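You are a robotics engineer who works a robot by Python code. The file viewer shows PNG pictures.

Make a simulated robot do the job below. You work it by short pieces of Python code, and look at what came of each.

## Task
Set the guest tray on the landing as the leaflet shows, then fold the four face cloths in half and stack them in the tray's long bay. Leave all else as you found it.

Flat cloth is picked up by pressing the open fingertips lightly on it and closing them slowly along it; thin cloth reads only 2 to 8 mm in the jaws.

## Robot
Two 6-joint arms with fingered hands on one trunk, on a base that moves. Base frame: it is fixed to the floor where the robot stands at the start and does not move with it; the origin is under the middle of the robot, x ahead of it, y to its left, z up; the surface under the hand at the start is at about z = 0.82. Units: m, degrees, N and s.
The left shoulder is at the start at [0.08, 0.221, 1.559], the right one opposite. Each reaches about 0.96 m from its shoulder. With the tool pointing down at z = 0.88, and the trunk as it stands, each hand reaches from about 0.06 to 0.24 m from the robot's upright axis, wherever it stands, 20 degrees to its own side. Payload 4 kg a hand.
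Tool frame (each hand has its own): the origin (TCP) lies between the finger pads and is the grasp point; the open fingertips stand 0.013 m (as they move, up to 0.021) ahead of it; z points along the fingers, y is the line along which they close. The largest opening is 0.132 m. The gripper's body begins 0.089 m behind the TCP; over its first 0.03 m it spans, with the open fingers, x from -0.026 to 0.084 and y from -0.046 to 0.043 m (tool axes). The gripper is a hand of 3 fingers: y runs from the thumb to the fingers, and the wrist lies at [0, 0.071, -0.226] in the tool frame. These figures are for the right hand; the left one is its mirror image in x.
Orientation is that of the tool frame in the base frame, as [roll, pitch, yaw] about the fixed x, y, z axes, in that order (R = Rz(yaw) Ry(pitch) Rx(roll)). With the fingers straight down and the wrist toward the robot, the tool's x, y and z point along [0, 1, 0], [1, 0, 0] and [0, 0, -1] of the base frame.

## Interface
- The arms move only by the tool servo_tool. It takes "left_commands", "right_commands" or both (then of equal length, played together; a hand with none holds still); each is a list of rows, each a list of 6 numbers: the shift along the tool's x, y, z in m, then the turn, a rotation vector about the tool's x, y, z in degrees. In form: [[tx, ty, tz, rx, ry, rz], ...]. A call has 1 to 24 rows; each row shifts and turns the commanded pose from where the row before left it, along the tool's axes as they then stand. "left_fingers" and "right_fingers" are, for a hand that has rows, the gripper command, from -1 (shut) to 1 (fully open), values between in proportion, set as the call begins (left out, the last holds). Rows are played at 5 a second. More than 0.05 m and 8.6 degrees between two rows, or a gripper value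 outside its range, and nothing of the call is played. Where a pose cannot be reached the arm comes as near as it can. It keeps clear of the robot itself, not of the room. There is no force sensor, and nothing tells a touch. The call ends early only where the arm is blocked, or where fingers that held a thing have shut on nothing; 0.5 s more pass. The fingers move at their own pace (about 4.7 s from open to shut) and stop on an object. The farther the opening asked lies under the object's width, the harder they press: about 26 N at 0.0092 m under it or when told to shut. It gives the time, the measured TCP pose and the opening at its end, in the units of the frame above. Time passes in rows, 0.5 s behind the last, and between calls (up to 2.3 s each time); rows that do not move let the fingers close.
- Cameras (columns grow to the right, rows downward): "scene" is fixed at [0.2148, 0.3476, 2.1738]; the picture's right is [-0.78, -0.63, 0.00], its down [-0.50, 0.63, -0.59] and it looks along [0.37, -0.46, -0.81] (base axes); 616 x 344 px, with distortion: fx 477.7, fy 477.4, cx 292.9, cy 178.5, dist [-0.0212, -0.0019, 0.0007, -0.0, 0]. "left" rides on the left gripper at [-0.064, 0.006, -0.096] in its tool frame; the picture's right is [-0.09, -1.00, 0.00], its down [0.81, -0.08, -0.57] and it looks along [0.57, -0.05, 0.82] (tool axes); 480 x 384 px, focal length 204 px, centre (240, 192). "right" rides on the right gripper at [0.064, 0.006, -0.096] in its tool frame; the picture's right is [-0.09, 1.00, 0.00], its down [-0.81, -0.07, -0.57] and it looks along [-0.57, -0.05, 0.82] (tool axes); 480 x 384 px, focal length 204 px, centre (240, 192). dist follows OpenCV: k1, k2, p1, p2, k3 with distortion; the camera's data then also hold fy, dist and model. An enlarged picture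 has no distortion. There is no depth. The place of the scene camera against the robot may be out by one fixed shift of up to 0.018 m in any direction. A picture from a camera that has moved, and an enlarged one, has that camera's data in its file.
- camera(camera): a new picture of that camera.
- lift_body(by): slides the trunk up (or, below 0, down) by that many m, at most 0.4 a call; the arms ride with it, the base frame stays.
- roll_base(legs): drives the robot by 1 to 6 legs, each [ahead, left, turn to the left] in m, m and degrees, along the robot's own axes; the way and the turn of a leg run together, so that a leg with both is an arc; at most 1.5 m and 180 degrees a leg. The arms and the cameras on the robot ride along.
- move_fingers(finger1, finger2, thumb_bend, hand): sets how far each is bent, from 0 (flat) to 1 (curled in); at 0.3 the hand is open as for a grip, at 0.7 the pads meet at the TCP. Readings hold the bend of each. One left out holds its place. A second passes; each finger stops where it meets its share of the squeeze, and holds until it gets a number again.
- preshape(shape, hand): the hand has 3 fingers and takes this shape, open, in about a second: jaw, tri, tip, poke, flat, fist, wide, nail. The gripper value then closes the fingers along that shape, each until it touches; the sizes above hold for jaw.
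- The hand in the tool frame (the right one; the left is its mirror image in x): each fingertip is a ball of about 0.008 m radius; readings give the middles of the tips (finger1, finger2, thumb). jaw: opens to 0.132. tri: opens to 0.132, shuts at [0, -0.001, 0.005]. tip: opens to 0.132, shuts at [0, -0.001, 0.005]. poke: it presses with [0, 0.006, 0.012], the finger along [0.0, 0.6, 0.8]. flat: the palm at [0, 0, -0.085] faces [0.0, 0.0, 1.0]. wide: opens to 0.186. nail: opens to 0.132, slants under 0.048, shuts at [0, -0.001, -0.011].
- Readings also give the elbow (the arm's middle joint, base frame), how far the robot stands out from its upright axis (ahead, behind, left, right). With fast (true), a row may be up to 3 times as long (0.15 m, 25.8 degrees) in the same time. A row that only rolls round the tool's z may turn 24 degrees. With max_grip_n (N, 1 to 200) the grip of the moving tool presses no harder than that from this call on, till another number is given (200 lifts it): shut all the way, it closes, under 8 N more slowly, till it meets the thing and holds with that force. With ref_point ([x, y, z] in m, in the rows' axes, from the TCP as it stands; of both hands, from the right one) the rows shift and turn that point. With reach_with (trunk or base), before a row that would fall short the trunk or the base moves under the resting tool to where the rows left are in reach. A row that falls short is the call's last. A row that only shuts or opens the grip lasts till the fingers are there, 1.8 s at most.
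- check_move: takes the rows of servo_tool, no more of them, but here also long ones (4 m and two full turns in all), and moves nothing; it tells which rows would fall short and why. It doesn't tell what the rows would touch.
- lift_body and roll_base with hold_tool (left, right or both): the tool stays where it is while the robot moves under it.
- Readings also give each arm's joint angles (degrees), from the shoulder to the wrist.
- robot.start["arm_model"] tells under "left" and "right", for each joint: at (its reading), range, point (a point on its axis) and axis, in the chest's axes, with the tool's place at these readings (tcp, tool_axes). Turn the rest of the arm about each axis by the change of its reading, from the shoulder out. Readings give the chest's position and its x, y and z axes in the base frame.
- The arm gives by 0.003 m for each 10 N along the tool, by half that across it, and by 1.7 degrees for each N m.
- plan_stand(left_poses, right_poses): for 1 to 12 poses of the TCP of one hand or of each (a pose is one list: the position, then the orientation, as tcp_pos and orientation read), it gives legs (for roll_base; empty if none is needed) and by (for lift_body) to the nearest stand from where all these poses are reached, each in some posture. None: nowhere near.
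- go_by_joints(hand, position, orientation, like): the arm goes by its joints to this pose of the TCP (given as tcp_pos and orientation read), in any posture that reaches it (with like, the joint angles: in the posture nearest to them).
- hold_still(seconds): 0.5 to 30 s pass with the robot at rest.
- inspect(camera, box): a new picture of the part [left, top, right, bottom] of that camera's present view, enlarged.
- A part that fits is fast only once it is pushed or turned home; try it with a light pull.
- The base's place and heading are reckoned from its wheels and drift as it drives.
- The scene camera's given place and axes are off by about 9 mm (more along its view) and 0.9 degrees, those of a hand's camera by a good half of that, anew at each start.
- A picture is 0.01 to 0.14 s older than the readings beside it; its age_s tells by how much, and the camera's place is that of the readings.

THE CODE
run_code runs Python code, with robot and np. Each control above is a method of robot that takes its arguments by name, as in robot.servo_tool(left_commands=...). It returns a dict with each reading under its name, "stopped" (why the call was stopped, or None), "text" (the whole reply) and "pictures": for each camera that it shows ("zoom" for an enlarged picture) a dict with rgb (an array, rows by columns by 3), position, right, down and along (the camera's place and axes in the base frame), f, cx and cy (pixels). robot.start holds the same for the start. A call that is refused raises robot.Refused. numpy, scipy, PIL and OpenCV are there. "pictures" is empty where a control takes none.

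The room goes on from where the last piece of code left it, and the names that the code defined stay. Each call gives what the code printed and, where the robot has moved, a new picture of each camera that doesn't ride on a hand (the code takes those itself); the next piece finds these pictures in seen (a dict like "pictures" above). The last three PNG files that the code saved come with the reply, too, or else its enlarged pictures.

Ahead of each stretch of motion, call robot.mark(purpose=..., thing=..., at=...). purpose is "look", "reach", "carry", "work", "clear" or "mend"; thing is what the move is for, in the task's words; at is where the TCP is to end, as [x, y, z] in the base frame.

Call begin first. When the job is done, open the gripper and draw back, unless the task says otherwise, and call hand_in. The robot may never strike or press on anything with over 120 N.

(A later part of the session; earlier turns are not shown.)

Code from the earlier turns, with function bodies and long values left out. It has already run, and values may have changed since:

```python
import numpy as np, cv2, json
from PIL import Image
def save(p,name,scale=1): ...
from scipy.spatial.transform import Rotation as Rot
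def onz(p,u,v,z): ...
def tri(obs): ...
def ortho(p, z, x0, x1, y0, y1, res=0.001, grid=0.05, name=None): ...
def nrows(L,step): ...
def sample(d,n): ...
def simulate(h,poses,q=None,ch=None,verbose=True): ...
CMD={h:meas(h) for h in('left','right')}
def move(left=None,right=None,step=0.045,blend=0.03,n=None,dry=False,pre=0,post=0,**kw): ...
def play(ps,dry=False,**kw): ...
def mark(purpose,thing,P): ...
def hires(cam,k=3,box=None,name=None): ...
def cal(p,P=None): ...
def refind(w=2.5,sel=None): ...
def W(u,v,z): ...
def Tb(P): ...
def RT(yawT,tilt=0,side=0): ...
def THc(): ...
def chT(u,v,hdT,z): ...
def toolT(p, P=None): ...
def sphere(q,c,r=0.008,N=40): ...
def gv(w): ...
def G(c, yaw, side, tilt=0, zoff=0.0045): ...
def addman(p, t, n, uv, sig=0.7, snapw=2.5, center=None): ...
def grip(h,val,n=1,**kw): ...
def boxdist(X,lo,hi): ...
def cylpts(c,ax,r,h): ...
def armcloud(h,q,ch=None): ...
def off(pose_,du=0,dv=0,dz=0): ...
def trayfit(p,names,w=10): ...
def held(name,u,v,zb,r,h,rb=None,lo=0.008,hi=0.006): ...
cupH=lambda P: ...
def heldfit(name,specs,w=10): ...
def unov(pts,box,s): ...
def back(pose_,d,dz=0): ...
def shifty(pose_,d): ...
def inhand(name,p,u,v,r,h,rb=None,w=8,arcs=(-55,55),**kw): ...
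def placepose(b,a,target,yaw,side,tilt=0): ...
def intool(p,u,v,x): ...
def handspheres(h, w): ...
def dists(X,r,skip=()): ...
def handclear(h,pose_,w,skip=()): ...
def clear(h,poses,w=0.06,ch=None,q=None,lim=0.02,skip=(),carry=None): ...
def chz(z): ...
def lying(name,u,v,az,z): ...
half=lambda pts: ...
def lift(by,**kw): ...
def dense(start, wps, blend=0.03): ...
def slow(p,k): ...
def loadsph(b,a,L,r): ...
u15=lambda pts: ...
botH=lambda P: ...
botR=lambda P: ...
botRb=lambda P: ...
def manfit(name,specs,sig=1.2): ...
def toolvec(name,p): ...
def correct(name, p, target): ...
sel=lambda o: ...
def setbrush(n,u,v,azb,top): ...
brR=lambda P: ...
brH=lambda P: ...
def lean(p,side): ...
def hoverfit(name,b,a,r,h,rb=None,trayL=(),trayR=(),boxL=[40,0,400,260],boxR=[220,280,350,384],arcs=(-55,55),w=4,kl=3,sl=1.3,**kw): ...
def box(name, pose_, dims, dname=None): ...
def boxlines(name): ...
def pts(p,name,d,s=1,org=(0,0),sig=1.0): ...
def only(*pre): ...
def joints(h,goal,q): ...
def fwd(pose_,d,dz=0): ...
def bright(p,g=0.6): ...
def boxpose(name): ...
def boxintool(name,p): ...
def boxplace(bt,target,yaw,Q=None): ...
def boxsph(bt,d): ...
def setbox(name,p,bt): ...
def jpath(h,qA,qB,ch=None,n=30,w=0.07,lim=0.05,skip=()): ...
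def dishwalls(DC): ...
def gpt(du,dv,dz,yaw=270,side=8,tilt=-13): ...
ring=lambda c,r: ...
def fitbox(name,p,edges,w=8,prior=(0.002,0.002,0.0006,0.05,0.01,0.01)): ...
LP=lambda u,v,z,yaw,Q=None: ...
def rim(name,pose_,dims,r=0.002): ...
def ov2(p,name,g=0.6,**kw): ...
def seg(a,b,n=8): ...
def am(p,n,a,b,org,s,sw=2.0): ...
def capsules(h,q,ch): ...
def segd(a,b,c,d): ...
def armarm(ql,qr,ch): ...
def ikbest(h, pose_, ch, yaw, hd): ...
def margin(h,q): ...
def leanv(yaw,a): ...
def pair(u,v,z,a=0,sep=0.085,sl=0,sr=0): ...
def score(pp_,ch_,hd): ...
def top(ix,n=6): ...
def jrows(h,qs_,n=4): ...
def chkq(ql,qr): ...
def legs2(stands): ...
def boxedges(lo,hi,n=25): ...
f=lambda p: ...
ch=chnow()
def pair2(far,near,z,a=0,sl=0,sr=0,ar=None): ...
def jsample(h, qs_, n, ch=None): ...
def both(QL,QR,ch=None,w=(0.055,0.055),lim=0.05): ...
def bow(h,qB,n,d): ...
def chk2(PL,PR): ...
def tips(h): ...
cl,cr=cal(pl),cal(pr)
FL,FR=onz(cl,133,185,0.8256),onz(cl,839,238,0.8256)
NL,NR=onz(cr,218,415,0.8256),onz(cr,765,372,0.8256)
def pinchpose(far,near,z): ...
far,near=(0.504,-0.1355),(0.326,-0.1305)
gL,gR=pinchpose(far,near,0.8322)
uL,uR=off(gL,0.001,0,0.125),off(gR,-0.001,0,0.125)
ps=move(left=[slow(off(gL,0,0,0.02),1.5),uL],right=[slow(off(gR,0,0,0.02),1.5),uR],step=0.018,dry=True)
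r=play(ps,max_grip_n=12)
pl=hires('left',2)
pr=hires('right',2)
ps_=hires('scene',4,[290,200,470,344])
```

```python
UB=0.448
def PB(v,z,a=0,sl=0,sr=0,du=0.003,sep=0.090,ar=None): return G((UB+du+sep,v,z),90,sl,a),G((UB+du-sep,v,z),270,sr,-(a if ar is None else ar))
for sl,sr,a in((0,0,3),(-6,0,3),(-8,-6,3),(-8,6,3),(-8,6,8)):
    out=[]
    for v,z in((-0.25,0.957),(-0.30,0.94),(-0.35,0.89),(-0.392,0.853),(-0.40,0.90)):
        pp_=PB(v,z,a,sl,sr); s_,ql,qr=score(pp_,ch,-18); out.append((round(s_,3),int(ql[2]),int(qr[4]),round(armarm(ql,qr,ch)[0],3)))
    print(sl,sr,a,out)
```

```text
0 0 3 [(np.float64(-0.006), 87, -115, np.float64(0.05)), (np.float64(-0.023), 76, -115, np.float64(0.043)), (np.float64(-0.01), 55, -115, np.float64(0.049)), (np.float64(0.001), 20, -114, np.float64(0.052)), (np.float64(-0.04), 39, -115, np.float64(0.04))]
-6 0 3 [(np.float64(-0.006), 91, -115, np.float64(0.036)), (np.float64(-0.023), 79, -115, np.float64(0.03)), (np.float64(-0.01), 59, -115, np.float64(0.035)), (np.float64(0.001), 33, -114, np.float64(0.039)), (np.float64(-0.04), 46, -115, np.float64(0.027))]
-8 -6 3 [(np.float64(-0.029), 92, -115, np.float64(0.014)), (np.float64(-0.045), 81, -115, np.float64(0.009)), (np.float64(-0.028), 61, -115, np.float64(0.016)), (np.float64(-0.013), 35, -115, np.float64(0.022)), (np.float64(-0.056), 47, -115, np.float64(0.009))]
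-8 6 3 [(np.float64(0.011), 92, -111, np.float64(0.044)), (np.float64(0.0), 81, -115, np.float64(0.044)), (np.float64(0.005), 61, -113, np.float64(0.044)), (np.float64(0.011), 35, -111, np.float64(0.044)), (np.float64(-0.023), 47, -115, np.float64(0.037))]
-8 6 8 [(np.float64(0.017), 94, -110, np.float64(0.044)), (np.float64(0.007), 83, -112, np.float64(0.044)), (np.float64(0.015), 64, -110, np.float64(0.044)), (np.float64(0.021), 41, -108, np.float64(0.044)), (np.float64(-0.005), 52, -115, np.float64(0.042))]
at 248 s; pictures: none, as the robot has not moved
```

```python
def PB(v,z,a=0,sl=0,sr=0,dy=0,du=0.003,sep=0.090,ar=None): return G((UB+du+sep,v,z),90,sl,a),G((UB+du-sep,v,z),270-dy,sr,-(a if ar is None else ar))
for zt in(1.474,1.50):
  for sl,sr,dy in((-10,12,0),(-10,18,0),(-10,6,10),(-10,12,10),(-14,12,0),(-14,14,6)):
    out=[]
    for v,z,a in((-0.25,0.957,10),(-0.30,0.94,12),(-0.35,0.89,8),(-0.392,0.853,2),(-0.402,0.89,10),(-0.39,0.93,16),(-0.392,0.89,2)):
        pp_=PB(v,z,a,sl,sr,dy); s_,ql,qr=score(pp_,chz(zt),-18); out.append((round(float(s_),3),int(ql[2]),int(qr[4])))
    print(zt,sl,sr,dy,out,qr.round(0))
```

```text
1.474 -10 12 0 [(0.014, 95, -104), (0.019, 85, -106), (0.027, 65, -106), (0.018, 36, -109), (0.016, 52, -110), (0.014, 67, -110), (0.002, 48, -114)] [  23.   -7.  106.   39. -115.   56.]
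1.474 -10 18 0 [(0.001, 95, -98), (0.006, 85, -101), (0.02, 65, -103), (0.027, 36, -107), (0.027, 52, -106), (0.025, 67, -107), (0.011, 48, -111)] [  26.  -10.  108.   41. -112.   50.]
1.474 -10 6 10 [(0.025, 95, -103), (0.028, 85, -105), (0.033, 65, -105), (0.027, 36, -106), (0.022, 52, -108), (0.016, 67, -110), (0.011, 48, -111)] [  21.   -6.  106.   38. -112.   69.]
1.474 -10 12 10 [(0.011, 95, -98), (0.015, 85, -100), (0.025, 65, -100), (0.039, 36, -103), (0.035, 52, -104), (0.03, 67, -105), (0.023, 48, -108)] [  23.   -9.  108.   40. -108.   64.]
1.474 -14 12 0 [(0.014, 96, -104), (0.019, 87, -106), (0.027, 67, -106), (0.018, 39, -109), (0.016, 54, -110), (0.014, 68, -110), (0.002, 50, -114)] [  23.   -7.  106.   39. -115.   56.]
1.474 -14 14 6 [(0.008, 96, -98), (0.012, 87, -101), (0.023, 67, -101), (0.033, 39, -104), (0.032, 54, -105), (0.028, 68, -106), (0.018, 50, -109)] [  24.   -9.  108.   40. -110.   59.]
1.5 -10 12 0 [(0.011, 91, -100), (0.016, 81, -102), (0.03, 59, -103), (0.008, 17, -106), (0.029, 44, -106), (0.027, 62, -106), (0.013, 40, -111)] [  23.   -7.  102.   37. -111.   53.]
1.5 -10 18 0 [(-0.001, 91, -94), (0.004, 81, -97), (0.02, 59, -99), (0.008, 17, -103), (0.034, 44, -103), (0.023, 62, -103), (0.022, 40, -108)] [  26.  -10.  104.   40. -108.   47.]
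1.5 -10 6 10 [(0.021, 91, -99), (0.026, 81, -101), (0.036, 59, -101), (0.008, 17, -103), (0.035, 44, -104), (0.029, 62, -106), (0.022, 40, -108)] [  21.   -6.  102.   37. -108.   66.]
1.5 -10 12 10 [(0.008, 91, -94), (0.013, 81, -96), (0.025, 59, -97), (0.008, 17, -100), (0.038, 44, -100), (0.03, 62, -101), (0.034, 40, -104)] [  23.   -9.  104.   39. -105.   61.]
1.5 -14 12 0 [(0.011, 93, -100), (0.016, 83, -102), (0.03, 61, -103), (0.029, 25, -106), (0.029, 46, -106), (0.027, 63, -106), (0.013, 43, -111)] [  23.   -7.  102.   37. -111.   53.]
1.5 -14 14 6 [(0.005, 93, -94), (0.01, 83, -97), (0.023, 61, -98), (0.036, 25, -101), (0.037, 46, -101), (0.028, 63, -102), (0.029, 43, -106)] [  24.   -9.  104.   39. -106.   56.]
at 248 s; pictures: none, as the robot has not moved
```

```python
def PB(v,z,a=0,k=1.0,du=0.003,sep=0.090): return G((UB+du+sep,v,z),90,-8*k,a),G((UB+du-sep,v-0.003,z),270-8*k,8*k,-a)
def two(wps,step=0.025,blend=0.03):
    # wps: list of (pair, slow factor); both hands share one timing
    dl=dense(CMD['left'],[(w[0][0][0],w[0][0][1],w[1]) for w in wps],blend)
    Ps={h:[CMD[h]]+[w[0][i] for w in wps] for i,h in enumerate(('left','right'))}
    seg=[w[1]*max(max(np.linalg.norm(Ps[h][i+1][0]-Ps[h][i][0]),0.333*Rot.from_matrix(Ps[h][i][1].T@Ps[h][i+1][1]).magnitude()) for h in Ps) for i,w in enumerate(wps)]
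    out={}
    for j,h in enumerate(('left','right')):
        own=[max(np.linalg.norm(Ps[h][i+1][0]-Ps[h][i][0]),0.333*Rot.from_matrix(Ps[h][i][1].T@Ps[h][i+1][1]).magnitude(),1e-5) for i in range(len(wps))]
        d=dense(CMD[h],[(*w[0][j][:2],seg[i]/own[i]) for i,w in enumerate(wps)],blend); out[h]=sample(d,nrows(sum(seg),step))
    return out
def test2(ps,w=(0.002,0.002),lim=0.02,ch=None):
    QL,_=simulate('left',ps['left'],ch=ch); QR,_=simulate('right',ps['right'],ch=ch); print(len(QL),'rows'); both(QL,QR,w=w,lim=lim,ch=ch)
    if ch is None: chk2(ps['left'],ps['right'])
ps=two([(PB(-0.215,0.957,6,0.5),1),(PB(-0.285,0.952,10,0.9),1.1),(PB(-0.335,0.908,10),1.3),(PB(-0.358,0.874,7),1.5)],step=0.025)
test2(ps)
mark('carry','purple face cloth',PB(-0.392,0.854,2)[0][0])
r=play(ps)
pl=hires('left',2); pr=hires('right',2); save(bright(pl,0.7),'l.png'); save(bright(pr,0.7),'r.png'); ps_=hires('scene',5,[340,180,470,310]); save(ps_,'s.png')
```

```text
left ik err 0.0000 max dq 5 qend [-37.  27.  58.  28. -44. 130.] qmin [-37.   5.  58.  28. -83. 130.] qmax [-22.  27. 106.  30. -44. 133.] elbow zmin 1.10 vmin 0.02 wrist vmin -0.260
right ik err 0.0001 max dq 4 qend [  14.  -11.  109.   34. -104.   69.] qmin [ -25.  -16.  109.   32. -107.   69.] qmax [  14.  -11.  127.   39. -101.  109.] elbow zmin 1.10 vmin -0.24 wrist vmin -0.399
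15 rows
arm-arm 0.048 ('fl', 'cam', 10) {}
every row is in reach

left T [ 0.5401 -0.3587  0.8778] err mm [-0.2 -1.3 -0.6] deg 0.19 w 0.0 q [-37.  26.  60.  27. -45. 131.]
right T [ 0.3604 -0.3612  0.8785] err mm [-0.  -0.8  0.1] deg 0.26 w 0.0006 q [  14.  -11.  110.   34. -104.   69.]
stopped None clock 251.4 chest z 1.4738
at 251 s; pictures: scene, l.png, r.png, s.png
```

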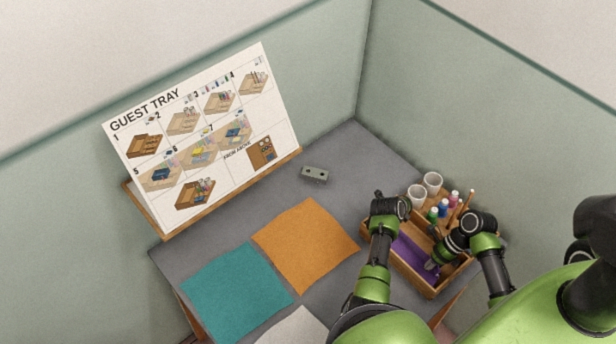

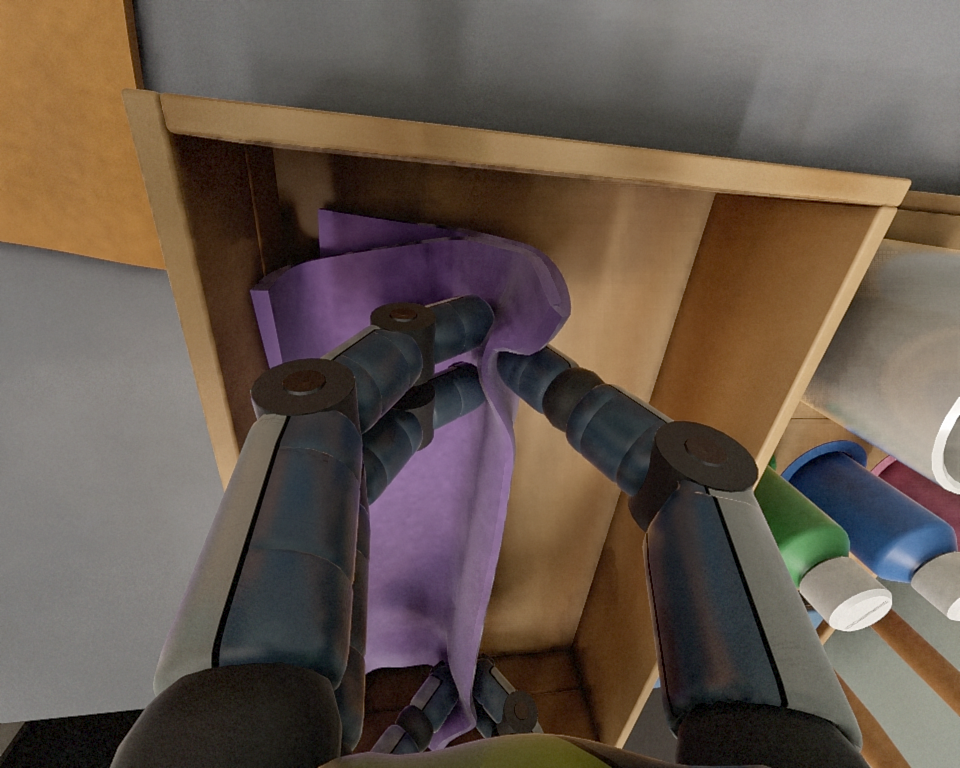

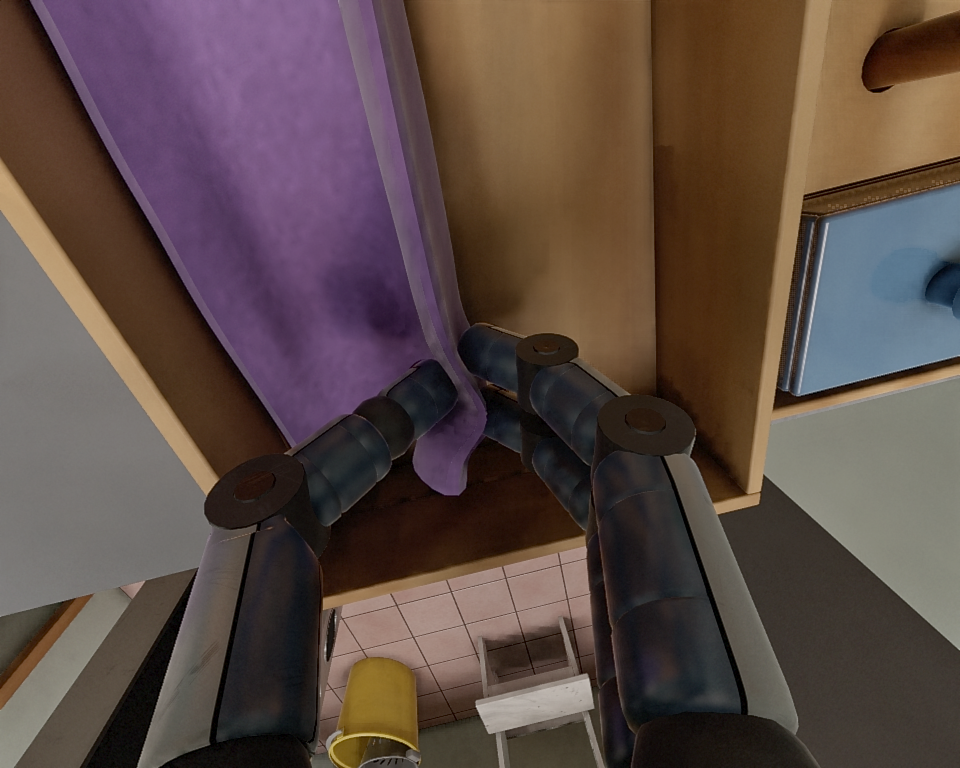

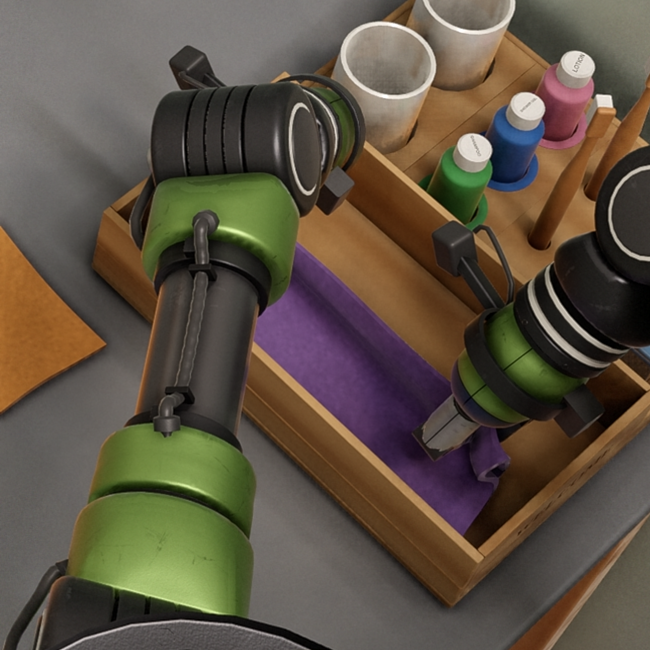

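```python
ps=two([(PB(-0.374,0.859,5),1),(PB(-0.393,0.8545,2),1)],step=0.012)
test2(ps); 
for h,p in zip(('left','right'),PB(-0.393,0.8545,2)): print(h,[round(handclear(h,p,w)['divider'],4) for w in(0.002,0.016,0.024)])
r=play(ps)
pl=hires('left',2); pr=hires('right',2); save(bright(pl,0.7),'l.png'); save(bright(pr,0.7),'r.png'); ps_=hires('scene',5,[340,180,470,310]); save(ps_,'s.png')
```

```text
left ik err 0.0001 max dq 7 qend [-40.  39.  35.  26. -37. 130.] qmin [-40.  28.  35.  26. -44. 130.] qmax [-37.  39.  57.  27. -37. 131.] elbow zmin 1.16 vmin -0.04 wrist vmin -0.314
right ik err 0.0001 max dq 2 qend [  22.   -6.  101.   37. -107.   62.] qmin [  15.  -11.  101.   34. -107.   62.] qmax [  22.   -6.  108.   37. -104.   68.] elbow zmin 1.10 vmin -0.23 wrist vmin -0.454
5 rows
arm-arm 0.049 ('fl', 'cam', 0) {('l', 'hand', 'divider'): (0.007, 4), ('r', 'hand', 'divider'): (0.006, 4)}
every row is in reach

left [0.0072, 0.0035, 0.0008]
right [0.006, 0.0014, -0.0011]
left T [ 0.5405 -0.3949  0.8586] err mm [ 0.1 -2.1 -0.4] deg 0.29 w 0.0 q [-40.  38.  37.  25. -38. 131.]
right T [ 0.3602 -0.3967  0.8585] err mm [-0.2 -0.9 -0.5] deg 0.33 w 0.0009 q [  22.   -7.  101.   37. -108.   61.]
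stopped None clock 253.0 chest z 1.4738
at 253 s; pictures: scene, l.png, r.png, s.png
```

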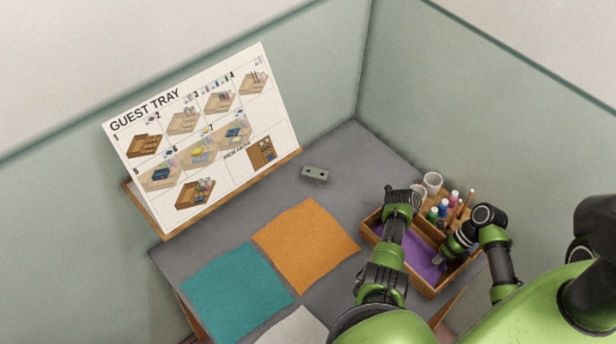

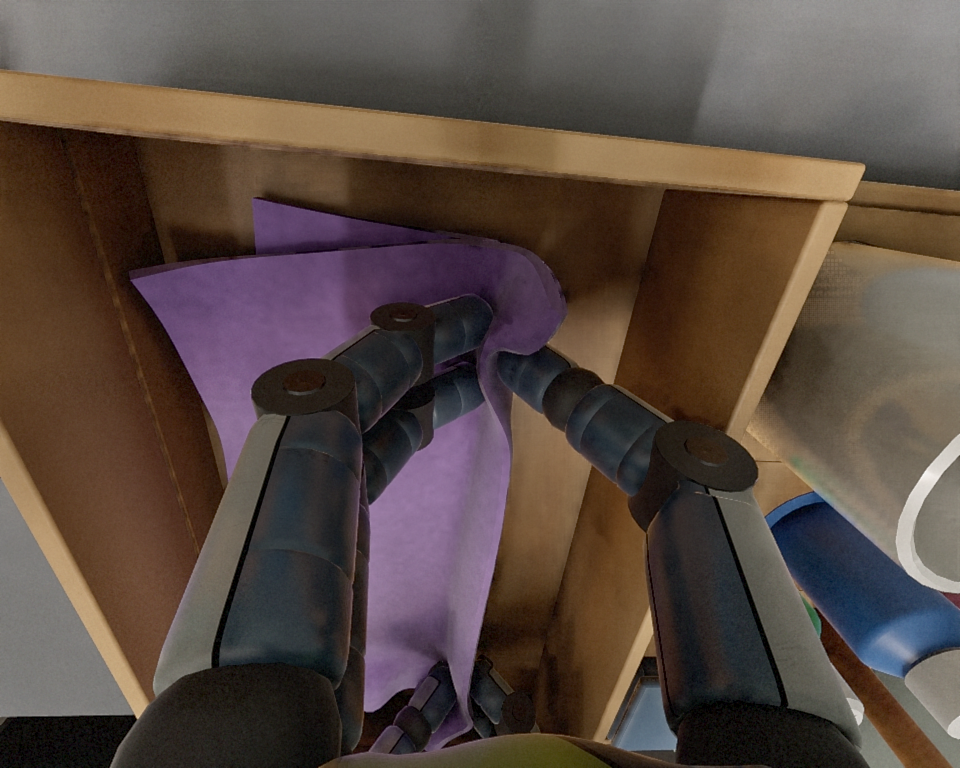

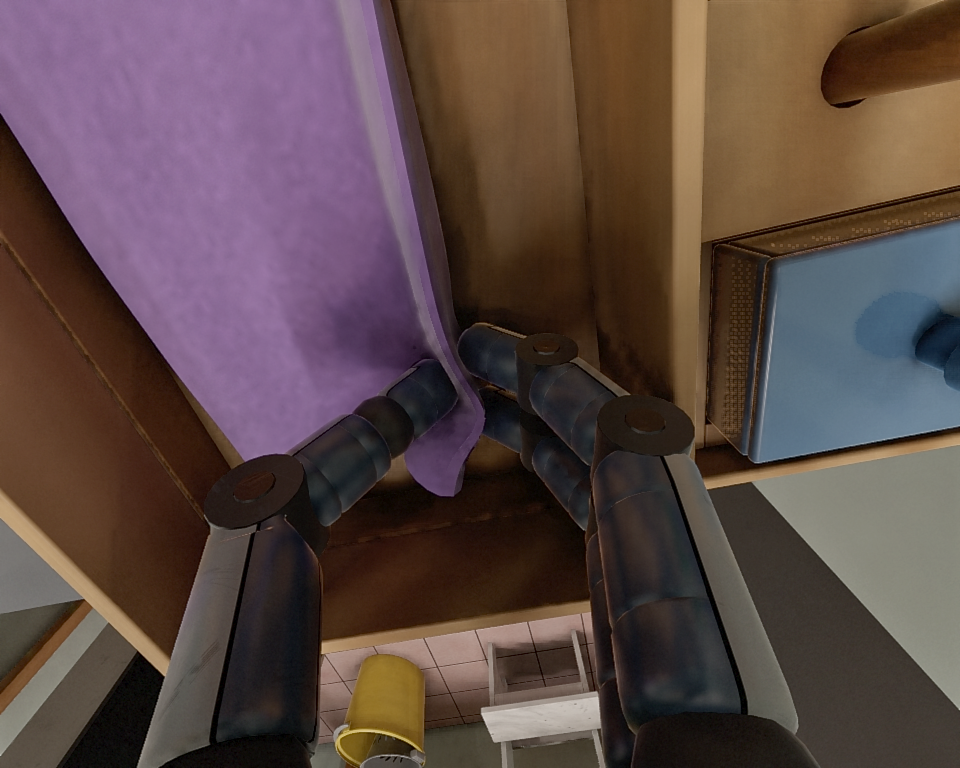

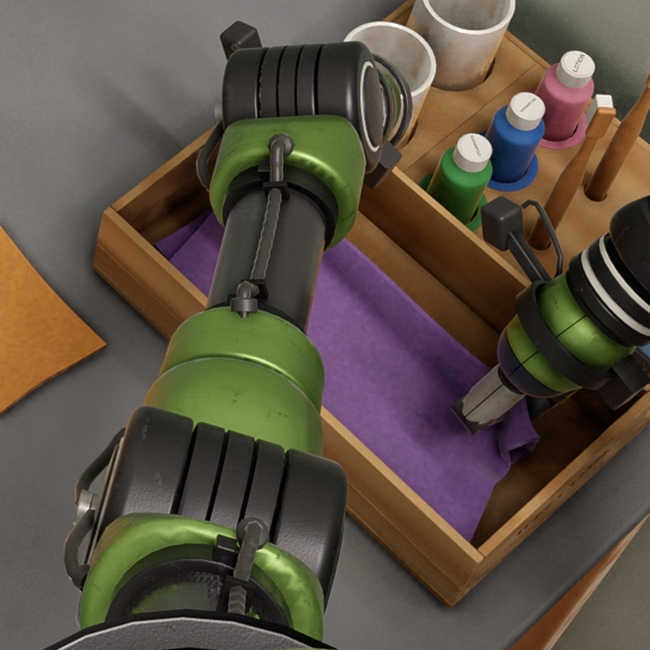

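```python
cl,cr=cal(pl),cal(pr); cs=cal(ps_)
print('bottom far corner',onz(cl,254,200,0.837).round(4),onz(cl,254,200,0.833).round(4))
print('top far corner',[onz(cl,130,277,z).round(4) for z in(0.84,0.845,0.85)], tri([(cl,130,277),(cs,157,247)]))
print('top near corner',tri([(cl,364,710),(cs,474,545)]), onz(cl,364,710,0.841).round(4))
print('edge',[onz(cr,*p,0.841).round(4) for p in((0,115),(100,265),(175,372),(240,458))])
print('floor',onz(cr,597,390,0.832).round(4),onz(cr,570,10,0.832).round(4),onz(cr,228,462,0.832).round(4))
pz=hires('left',5,[50,80,300,200]); save(bright(pz,0.6),'a.png'); pz=hires('right',5,[100,140,300,280]); save(bright(pz,0.6),'b.png'); pz=hires('left',6,[160,310,290,384]); save(bright(pz,0.5),'c.png')
```

```text
bottom far corner [ 0.58   -0.3229  0.837 ] [ 0.5797 -0.3212  0.833 ]
top far corner [array([ 0.5563, -0.2853,  0.84  ]), array([ 0.5576, -0.289 ,  0.845 ]), array([ 0.559 , -0.2927,  0.85  ])] (array([ 0.56509481, -0.30413174,  0.86650437]), [0.0017, 0.0017])
top near corner (array([ 0.3113091 , -0.33181731,  0.83312428]), [0.0117, 0.0117]) [ 0.3145 -0.3428  0.841 ]
edge [array([ 0.4561, -0.2952,  0.841 ]), array([ 0.4174, -0.2962,  0.841 ]), array([ 0.3807, -0.2983,  0.841 ]), array([ 0.3426, -0.3022,  0.841 ])]
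floor [ 0.3354 -0.4396  0.832 ] [ 0.4476 -0.4426  0.832 ] [ 0.3366 -0.289   0.832 ]
at 253 s; pictures: a.png, b.png, c.png
```

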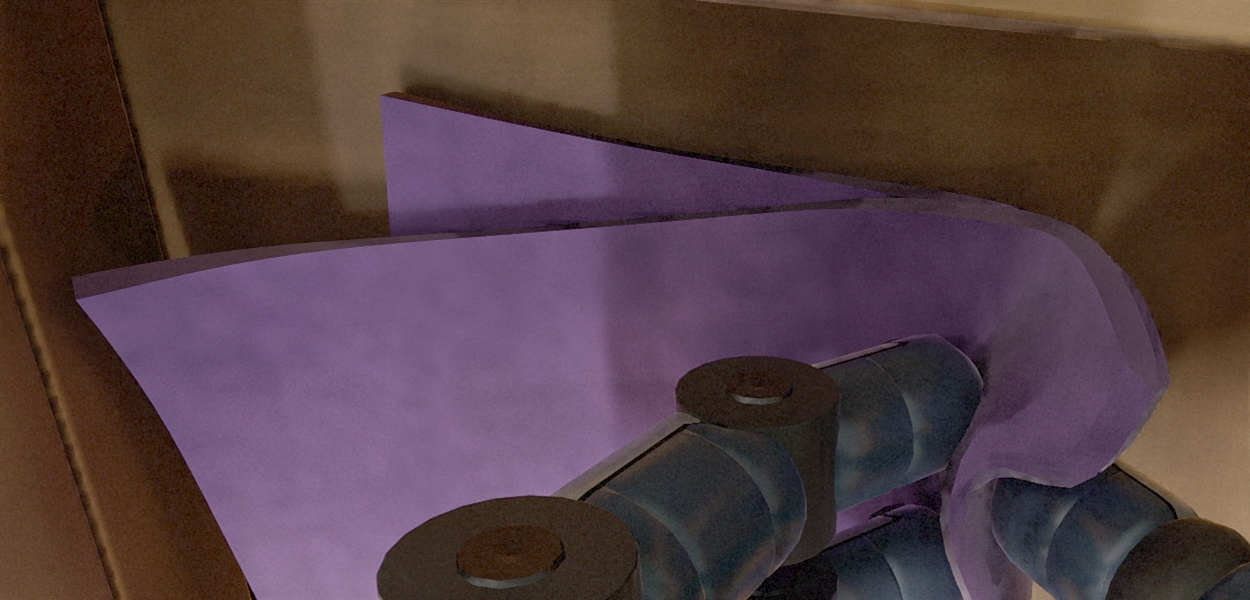

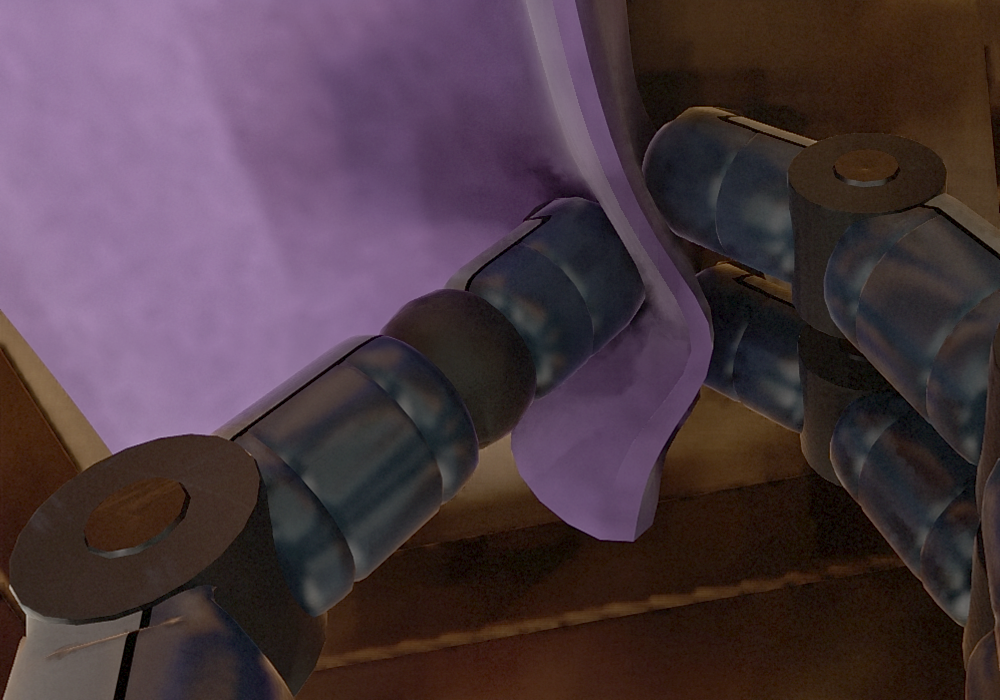

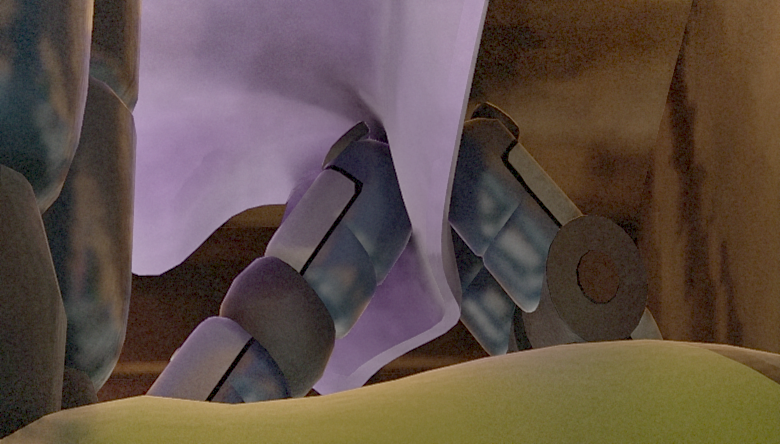

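```python
pp_=PB(-0.3905,0.8555,3.5)
for h,p in zip(('left','right'),pp_): print(h,[round(handclear(h,p,w)['divider'],4) for w in(0.016,0.020)])
mark('clear','purple face cloth',PB(-0.39,0.93,12)[0][0])
r=play({'left':[pp_[0]]*3,'right':[pp_[1]]*3},left_fingers=gv(0.021),right_fingers=gv(0.020))
pl=hires('left',2); pr=hires('right',2); save(bright(pl,0.7),'l.png'); save(bright(pr,0.7),'r.png'); ps_=hires('scene',5,[340,180,470,310]); save(ps_,'s.png')
```

```text
left [0.007, 0.0057]
right [0.0052, 0.0039]
left T [ 0.5405 -0.3914  0.8598] err mm [ 0.1 -1.2 -0.1] deg 0.22 w 0.0204 q [-40.  36.  41.  26. -38. 130.]
right T [ 0.3598 -0.3939  0.8597] err mm [-0.6 -0.8 -0.2] deg 0.20 w 0.021 q [  21.   -8.  103.   36. -107.   62.]
stopped None clock 254.9 chest z 1.4738
at 255 s; pictures: scene, l.png, r.png, s.png
```

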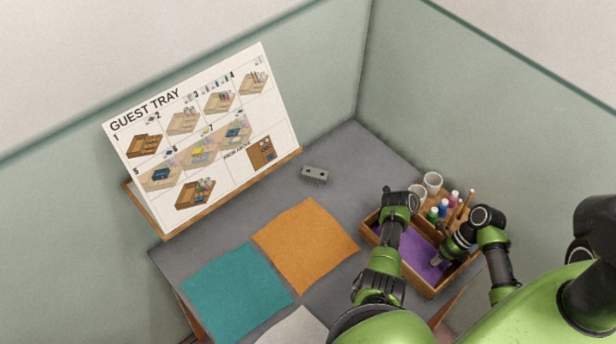

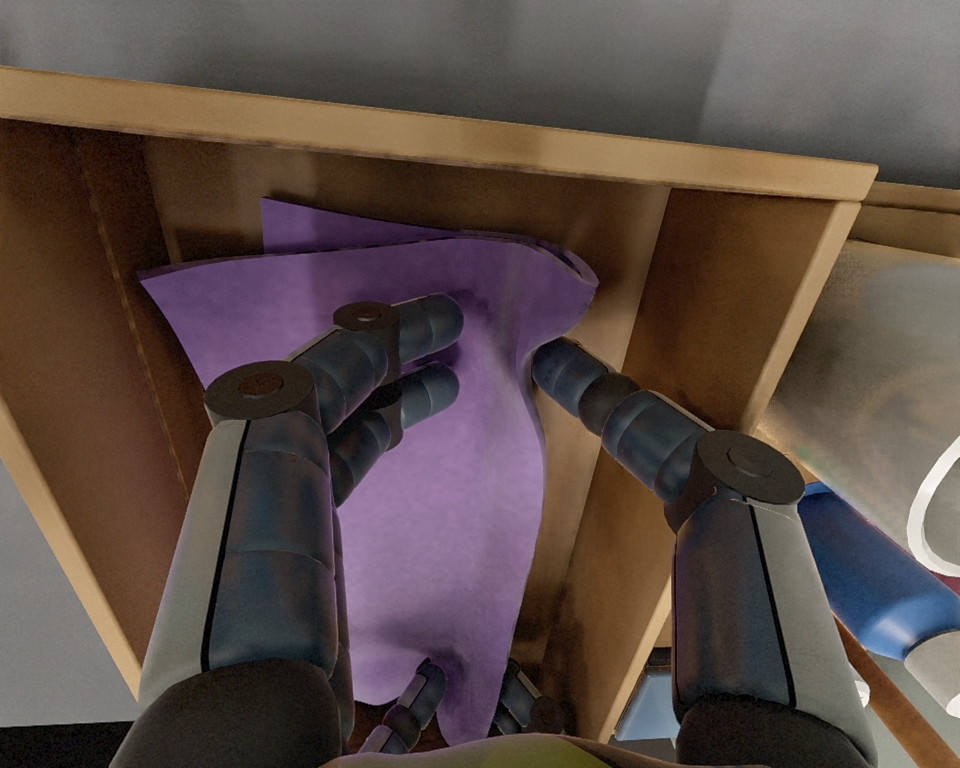

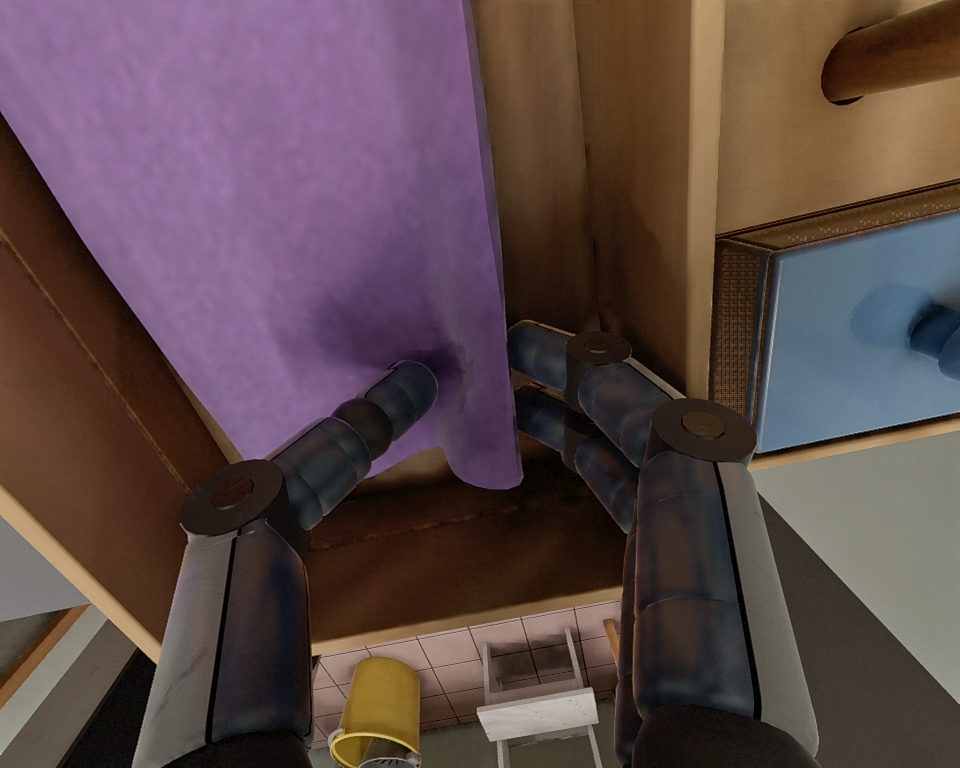

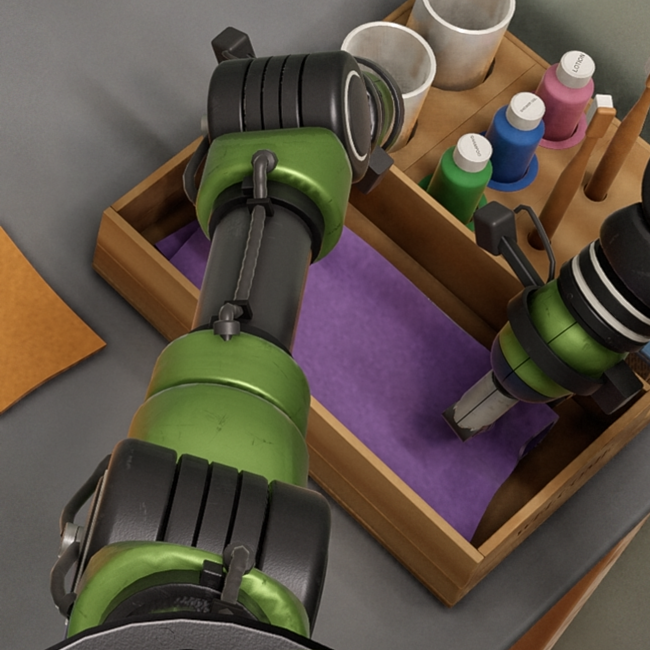

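```python
ps=two([(PB(-0.401,0.874,9),1.5),(PB(-0.404,0.895,13),1.3),(PB(-0.385,0.935,14),1)],step=0.02,blend=0.015)
test2(ps,w=(0.021,0.021),lim=0.02)
r=play(ps)
pl=hires('left',2); pr=hires('right',2); save(bright(pl,0.7),'l.png'); save(bright(pr,0.7),'r.png'); ps_=hires('scene',5,[340,180,470,310]); save(ps_,'s.png')
```

```text
left ik err 0.0001 max dq 6 qend [-37.  26.  68.  30. -47. 132.] qmin [-39.  26.  41.  27. -47. 128.] qmax [-37.  36.  68.  33. -38. 132.] elbow zmin 1.15 vmin -0.03 wrist vmin -0.304
right ik err 0.0001 max dq 3 qend [  13.   -9.  118.   29. -111.   73.] qmin [  13.   -9.  103.   28. -111.   63.] qmax [  20.   -7.  118.   35. -106.   73.] elbow zmin 1.10 vmin -0.23 wrist vmin -0.443
8 rows
arm-arm 0.047 ('fl', 'cam', 7) {('l', 'hand', 'divider'): (0.002, 2), ('r', 'hand', 'divider'): (0.0, 2), ('l', 'hand', 'cup1'): (0.019, 3)}
every row is in reach

left T [ 0.5403 -0.3845  0.9394] err mm [-0.1 -0.6  0.1] deg 0.46 w 0.0204 q [-37.  25.  69.  29. -47. 133.]
right T [ 0.3603 -0.3877  0.9388] err mm [-0.2 -0.8 -0.5] deg 0.07 w 0.0207 q [  13.  -10.  119.   29. -112.   72.]
stopped None clock 257.1 chest z 1.4738
at 257 s; pictures: scene, l.png, r.png, s.png
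```

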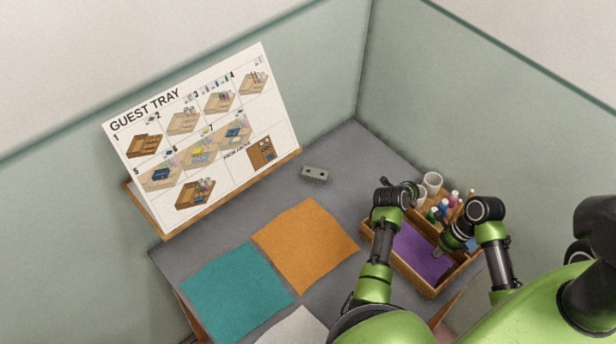

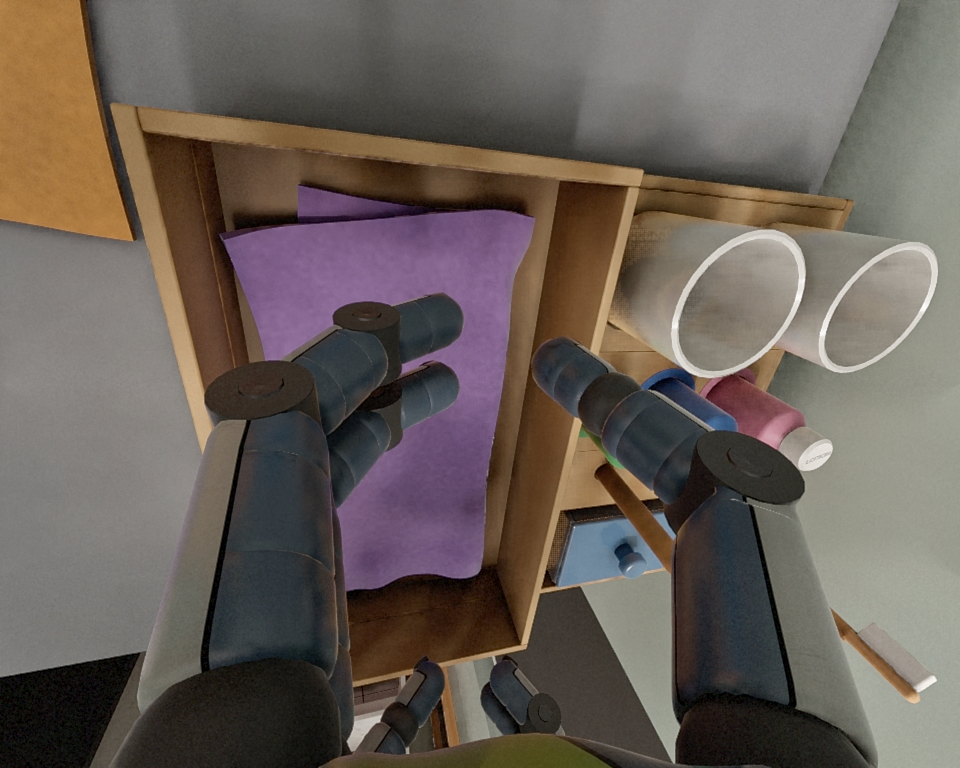

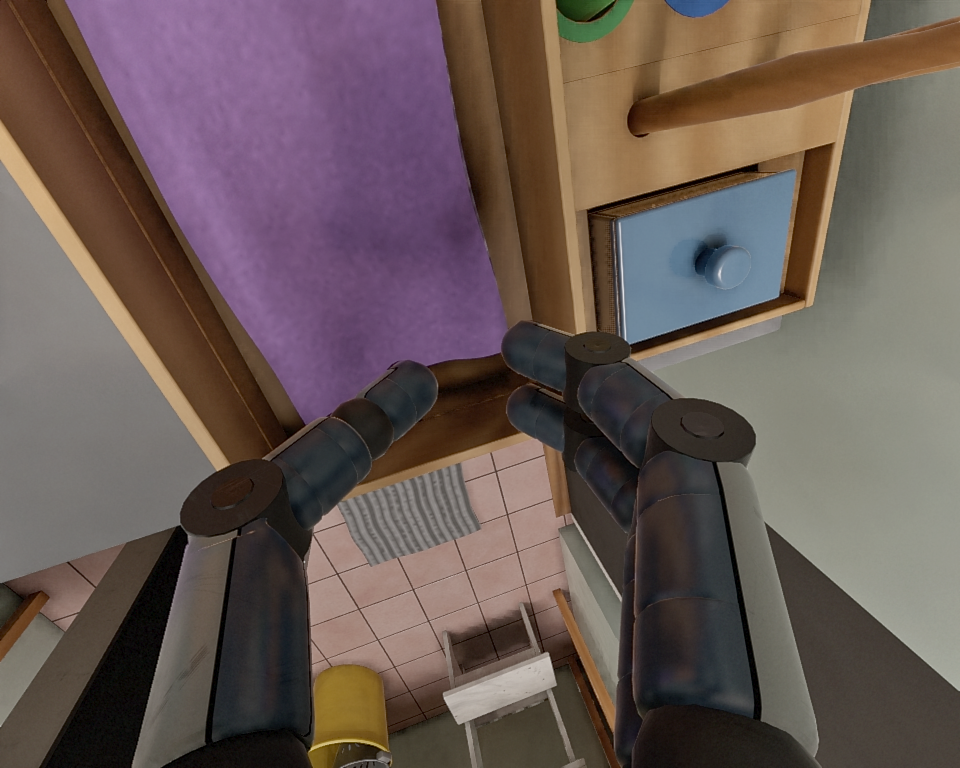

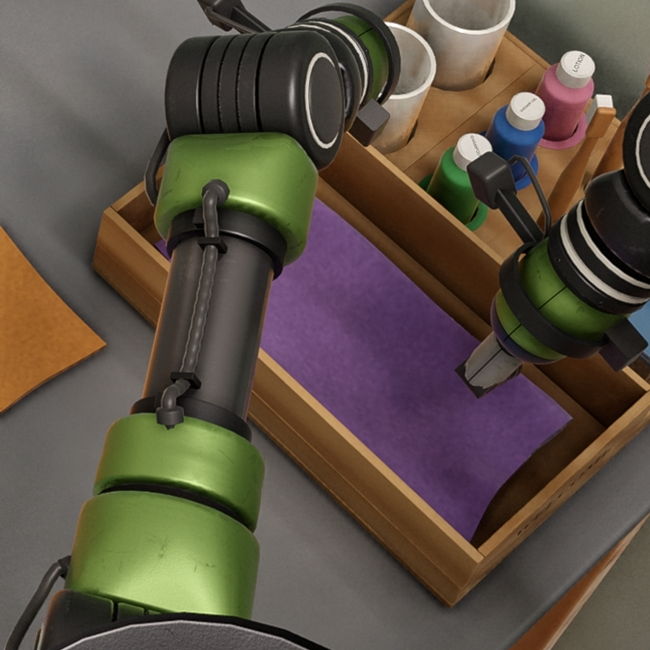

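```python
pl3=hires('left',4,[90,70,310,320]); pr3=hires('right',3,[0,0,300,260])
a=ortho(cal(bright(pl3,0.6)),0.841,0.29,0.61,-0.46,-0.27,res=0.0004,grid=0.02,name='a0.png'); b_=ortho(cal(bright(pr3,0.6)),0.841,0.29,0.61,-0.46,-0.27,res=0.0004,grid=0.02,name='b0.png'); c_=ortho(cal(bright(ps_,0.6)),0.841,0.29,0.61,-0.46,-0.27,res=0.0004,grid=0.02,name='c0.png')
Image.fromarray(np.hstack([np.array(Image.open(n)) for n in('a0.png','b0.png','c0.png')])).save('a.png')
pz=hires('left',6,[100,80,280,150]); save(bright(pz,0.55),'b.png')
pz2=hires('scene',6,[420,245,465,300]); save(bright(pz2,0.5),'c.png',3)
```

```text
at 257 s; pictures: a.png, b.png, c.png
```

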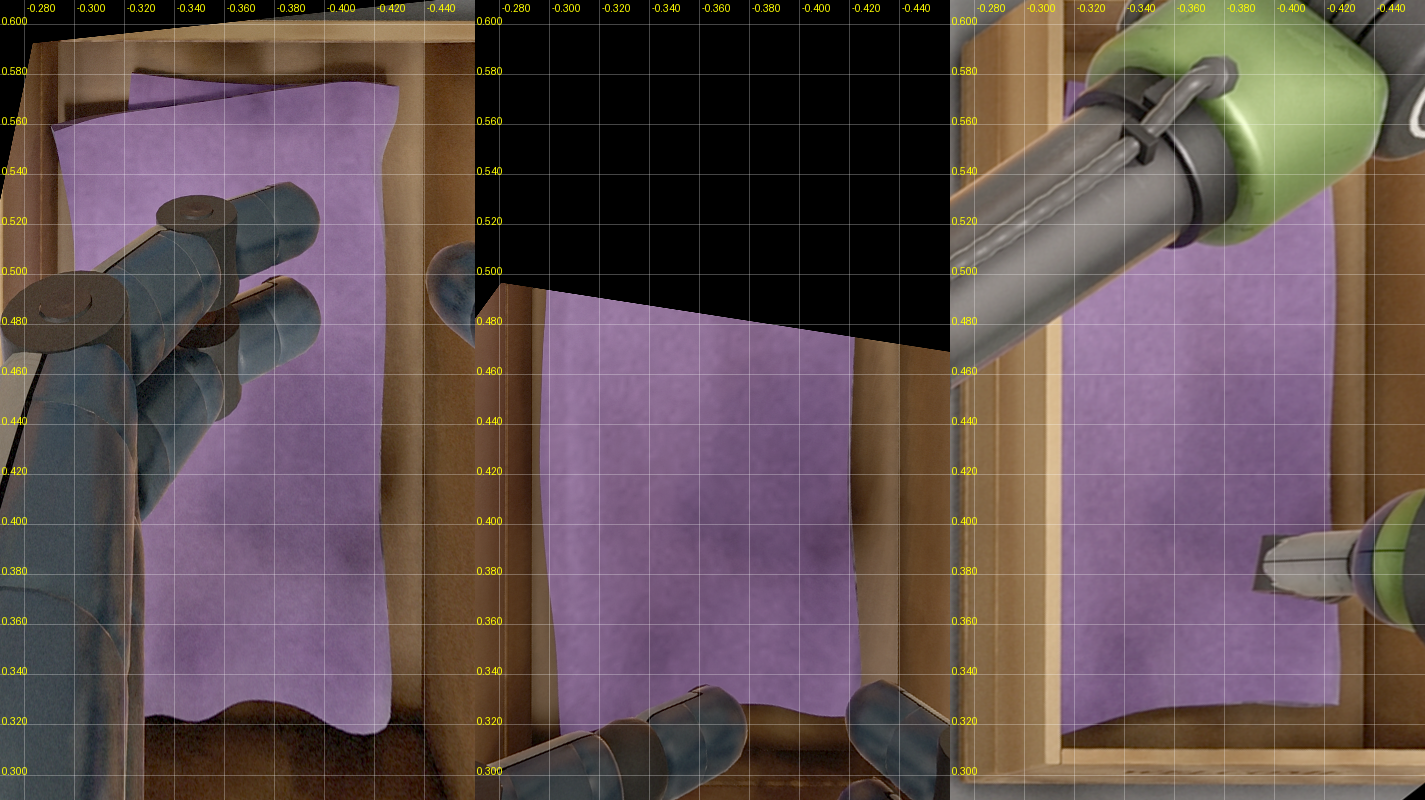

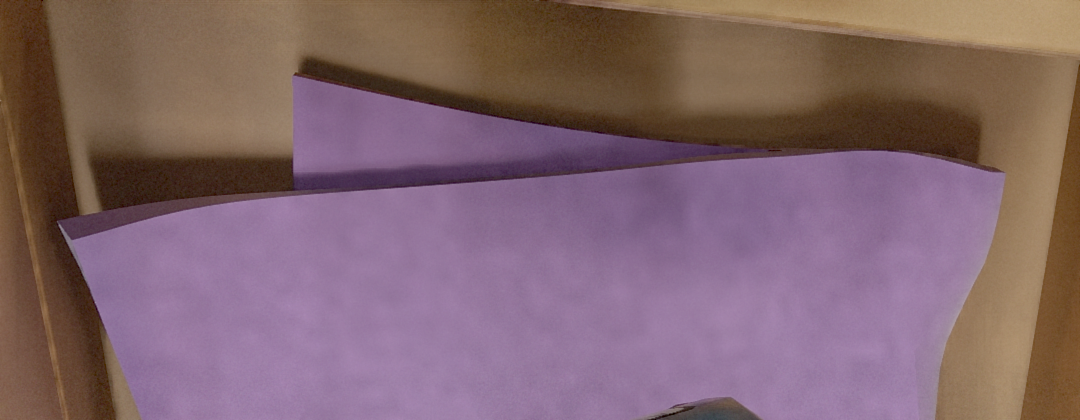

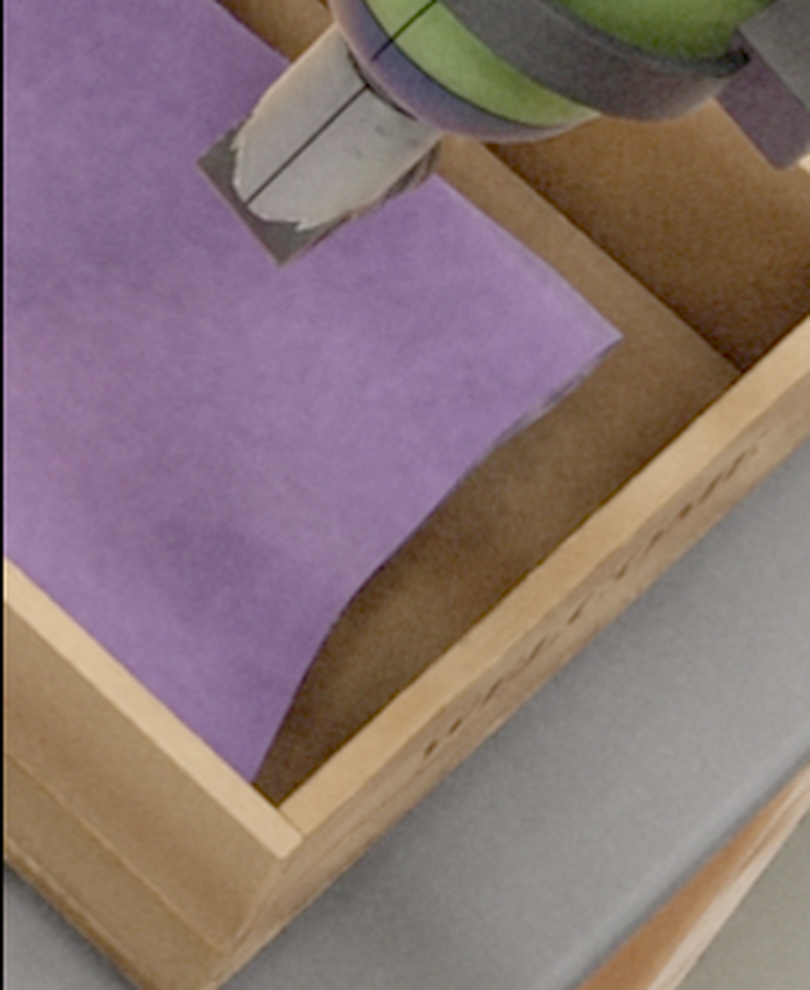

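```python
t0=G((0.543,-0.352,0.8503),90,-2,-0.6); t1=G((0.5505,-0.373,0.8503),83.5,-2,-0.6)
ps=move(left=[off(t0,0,0,0.04),off(t0,0,0,0.008),slow(t0,3)],step=0.022,dry=True); clear('left',ps['left']+[t1],w=0.021,lim=0.02); simulate('left',ps['left']+[t1])
mark('mend','purple face cloth',t1[0])
r=play(ps); print(tips('left').round(4))
pl=hires('left',2); save(bright(pl,0.7),'l.png')
```

```text
rows 9
left ik err 0.0001 max dq 5 qend [-36.  35.  42.  28. -47. 130.] qmin [-37.  26.  42.  25. -54. 130.] qmax [-36.  35.  67.  30. -47. 135.] elbow zmin 1.16 vmin -0.02 wrist vmin -0.284
every row is in reach
left fingertips at the last pose, as now bent (base frame): [[0.477, -0.44, 0.85], [0.453, -0.436, 0.85], [0.457, -0.476, 0.851]]
clear left {('hand', 'bayL'): (0.015, 8), ('hand', 'table'): (0.018, 9), ('hand', 'divider'): (0.018, 9), ('hand', 'bayF'): (0.016, 9)}
left ik err 0.0001 max dq 19 qend [-36.  46.  23.  37. -43. 116.] qmin [-37.  26.  23.  25. -54. 116.] qmax [-36.  46.  67.  37. -43. 135.] elbow zmin 1.16 vmin -0.06 wrist vmin -0.304
left T [ 0.5436 -0.3525  0.8551] err mm [ 0.7 -0.4  0.3] deg 0.35 w 0.0204 q [-36.  34.  44.  27. -47. 131.]
stopped None clock 259.3 chest z 1.4738
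[[ 0.5563 -0.3337  0.8499]
 [ 0.5314 -0.3342  0.8499]
 [ 0.5437 -0.3721  0.851 ]]
at 259 s; pictures: scene, l.png
```

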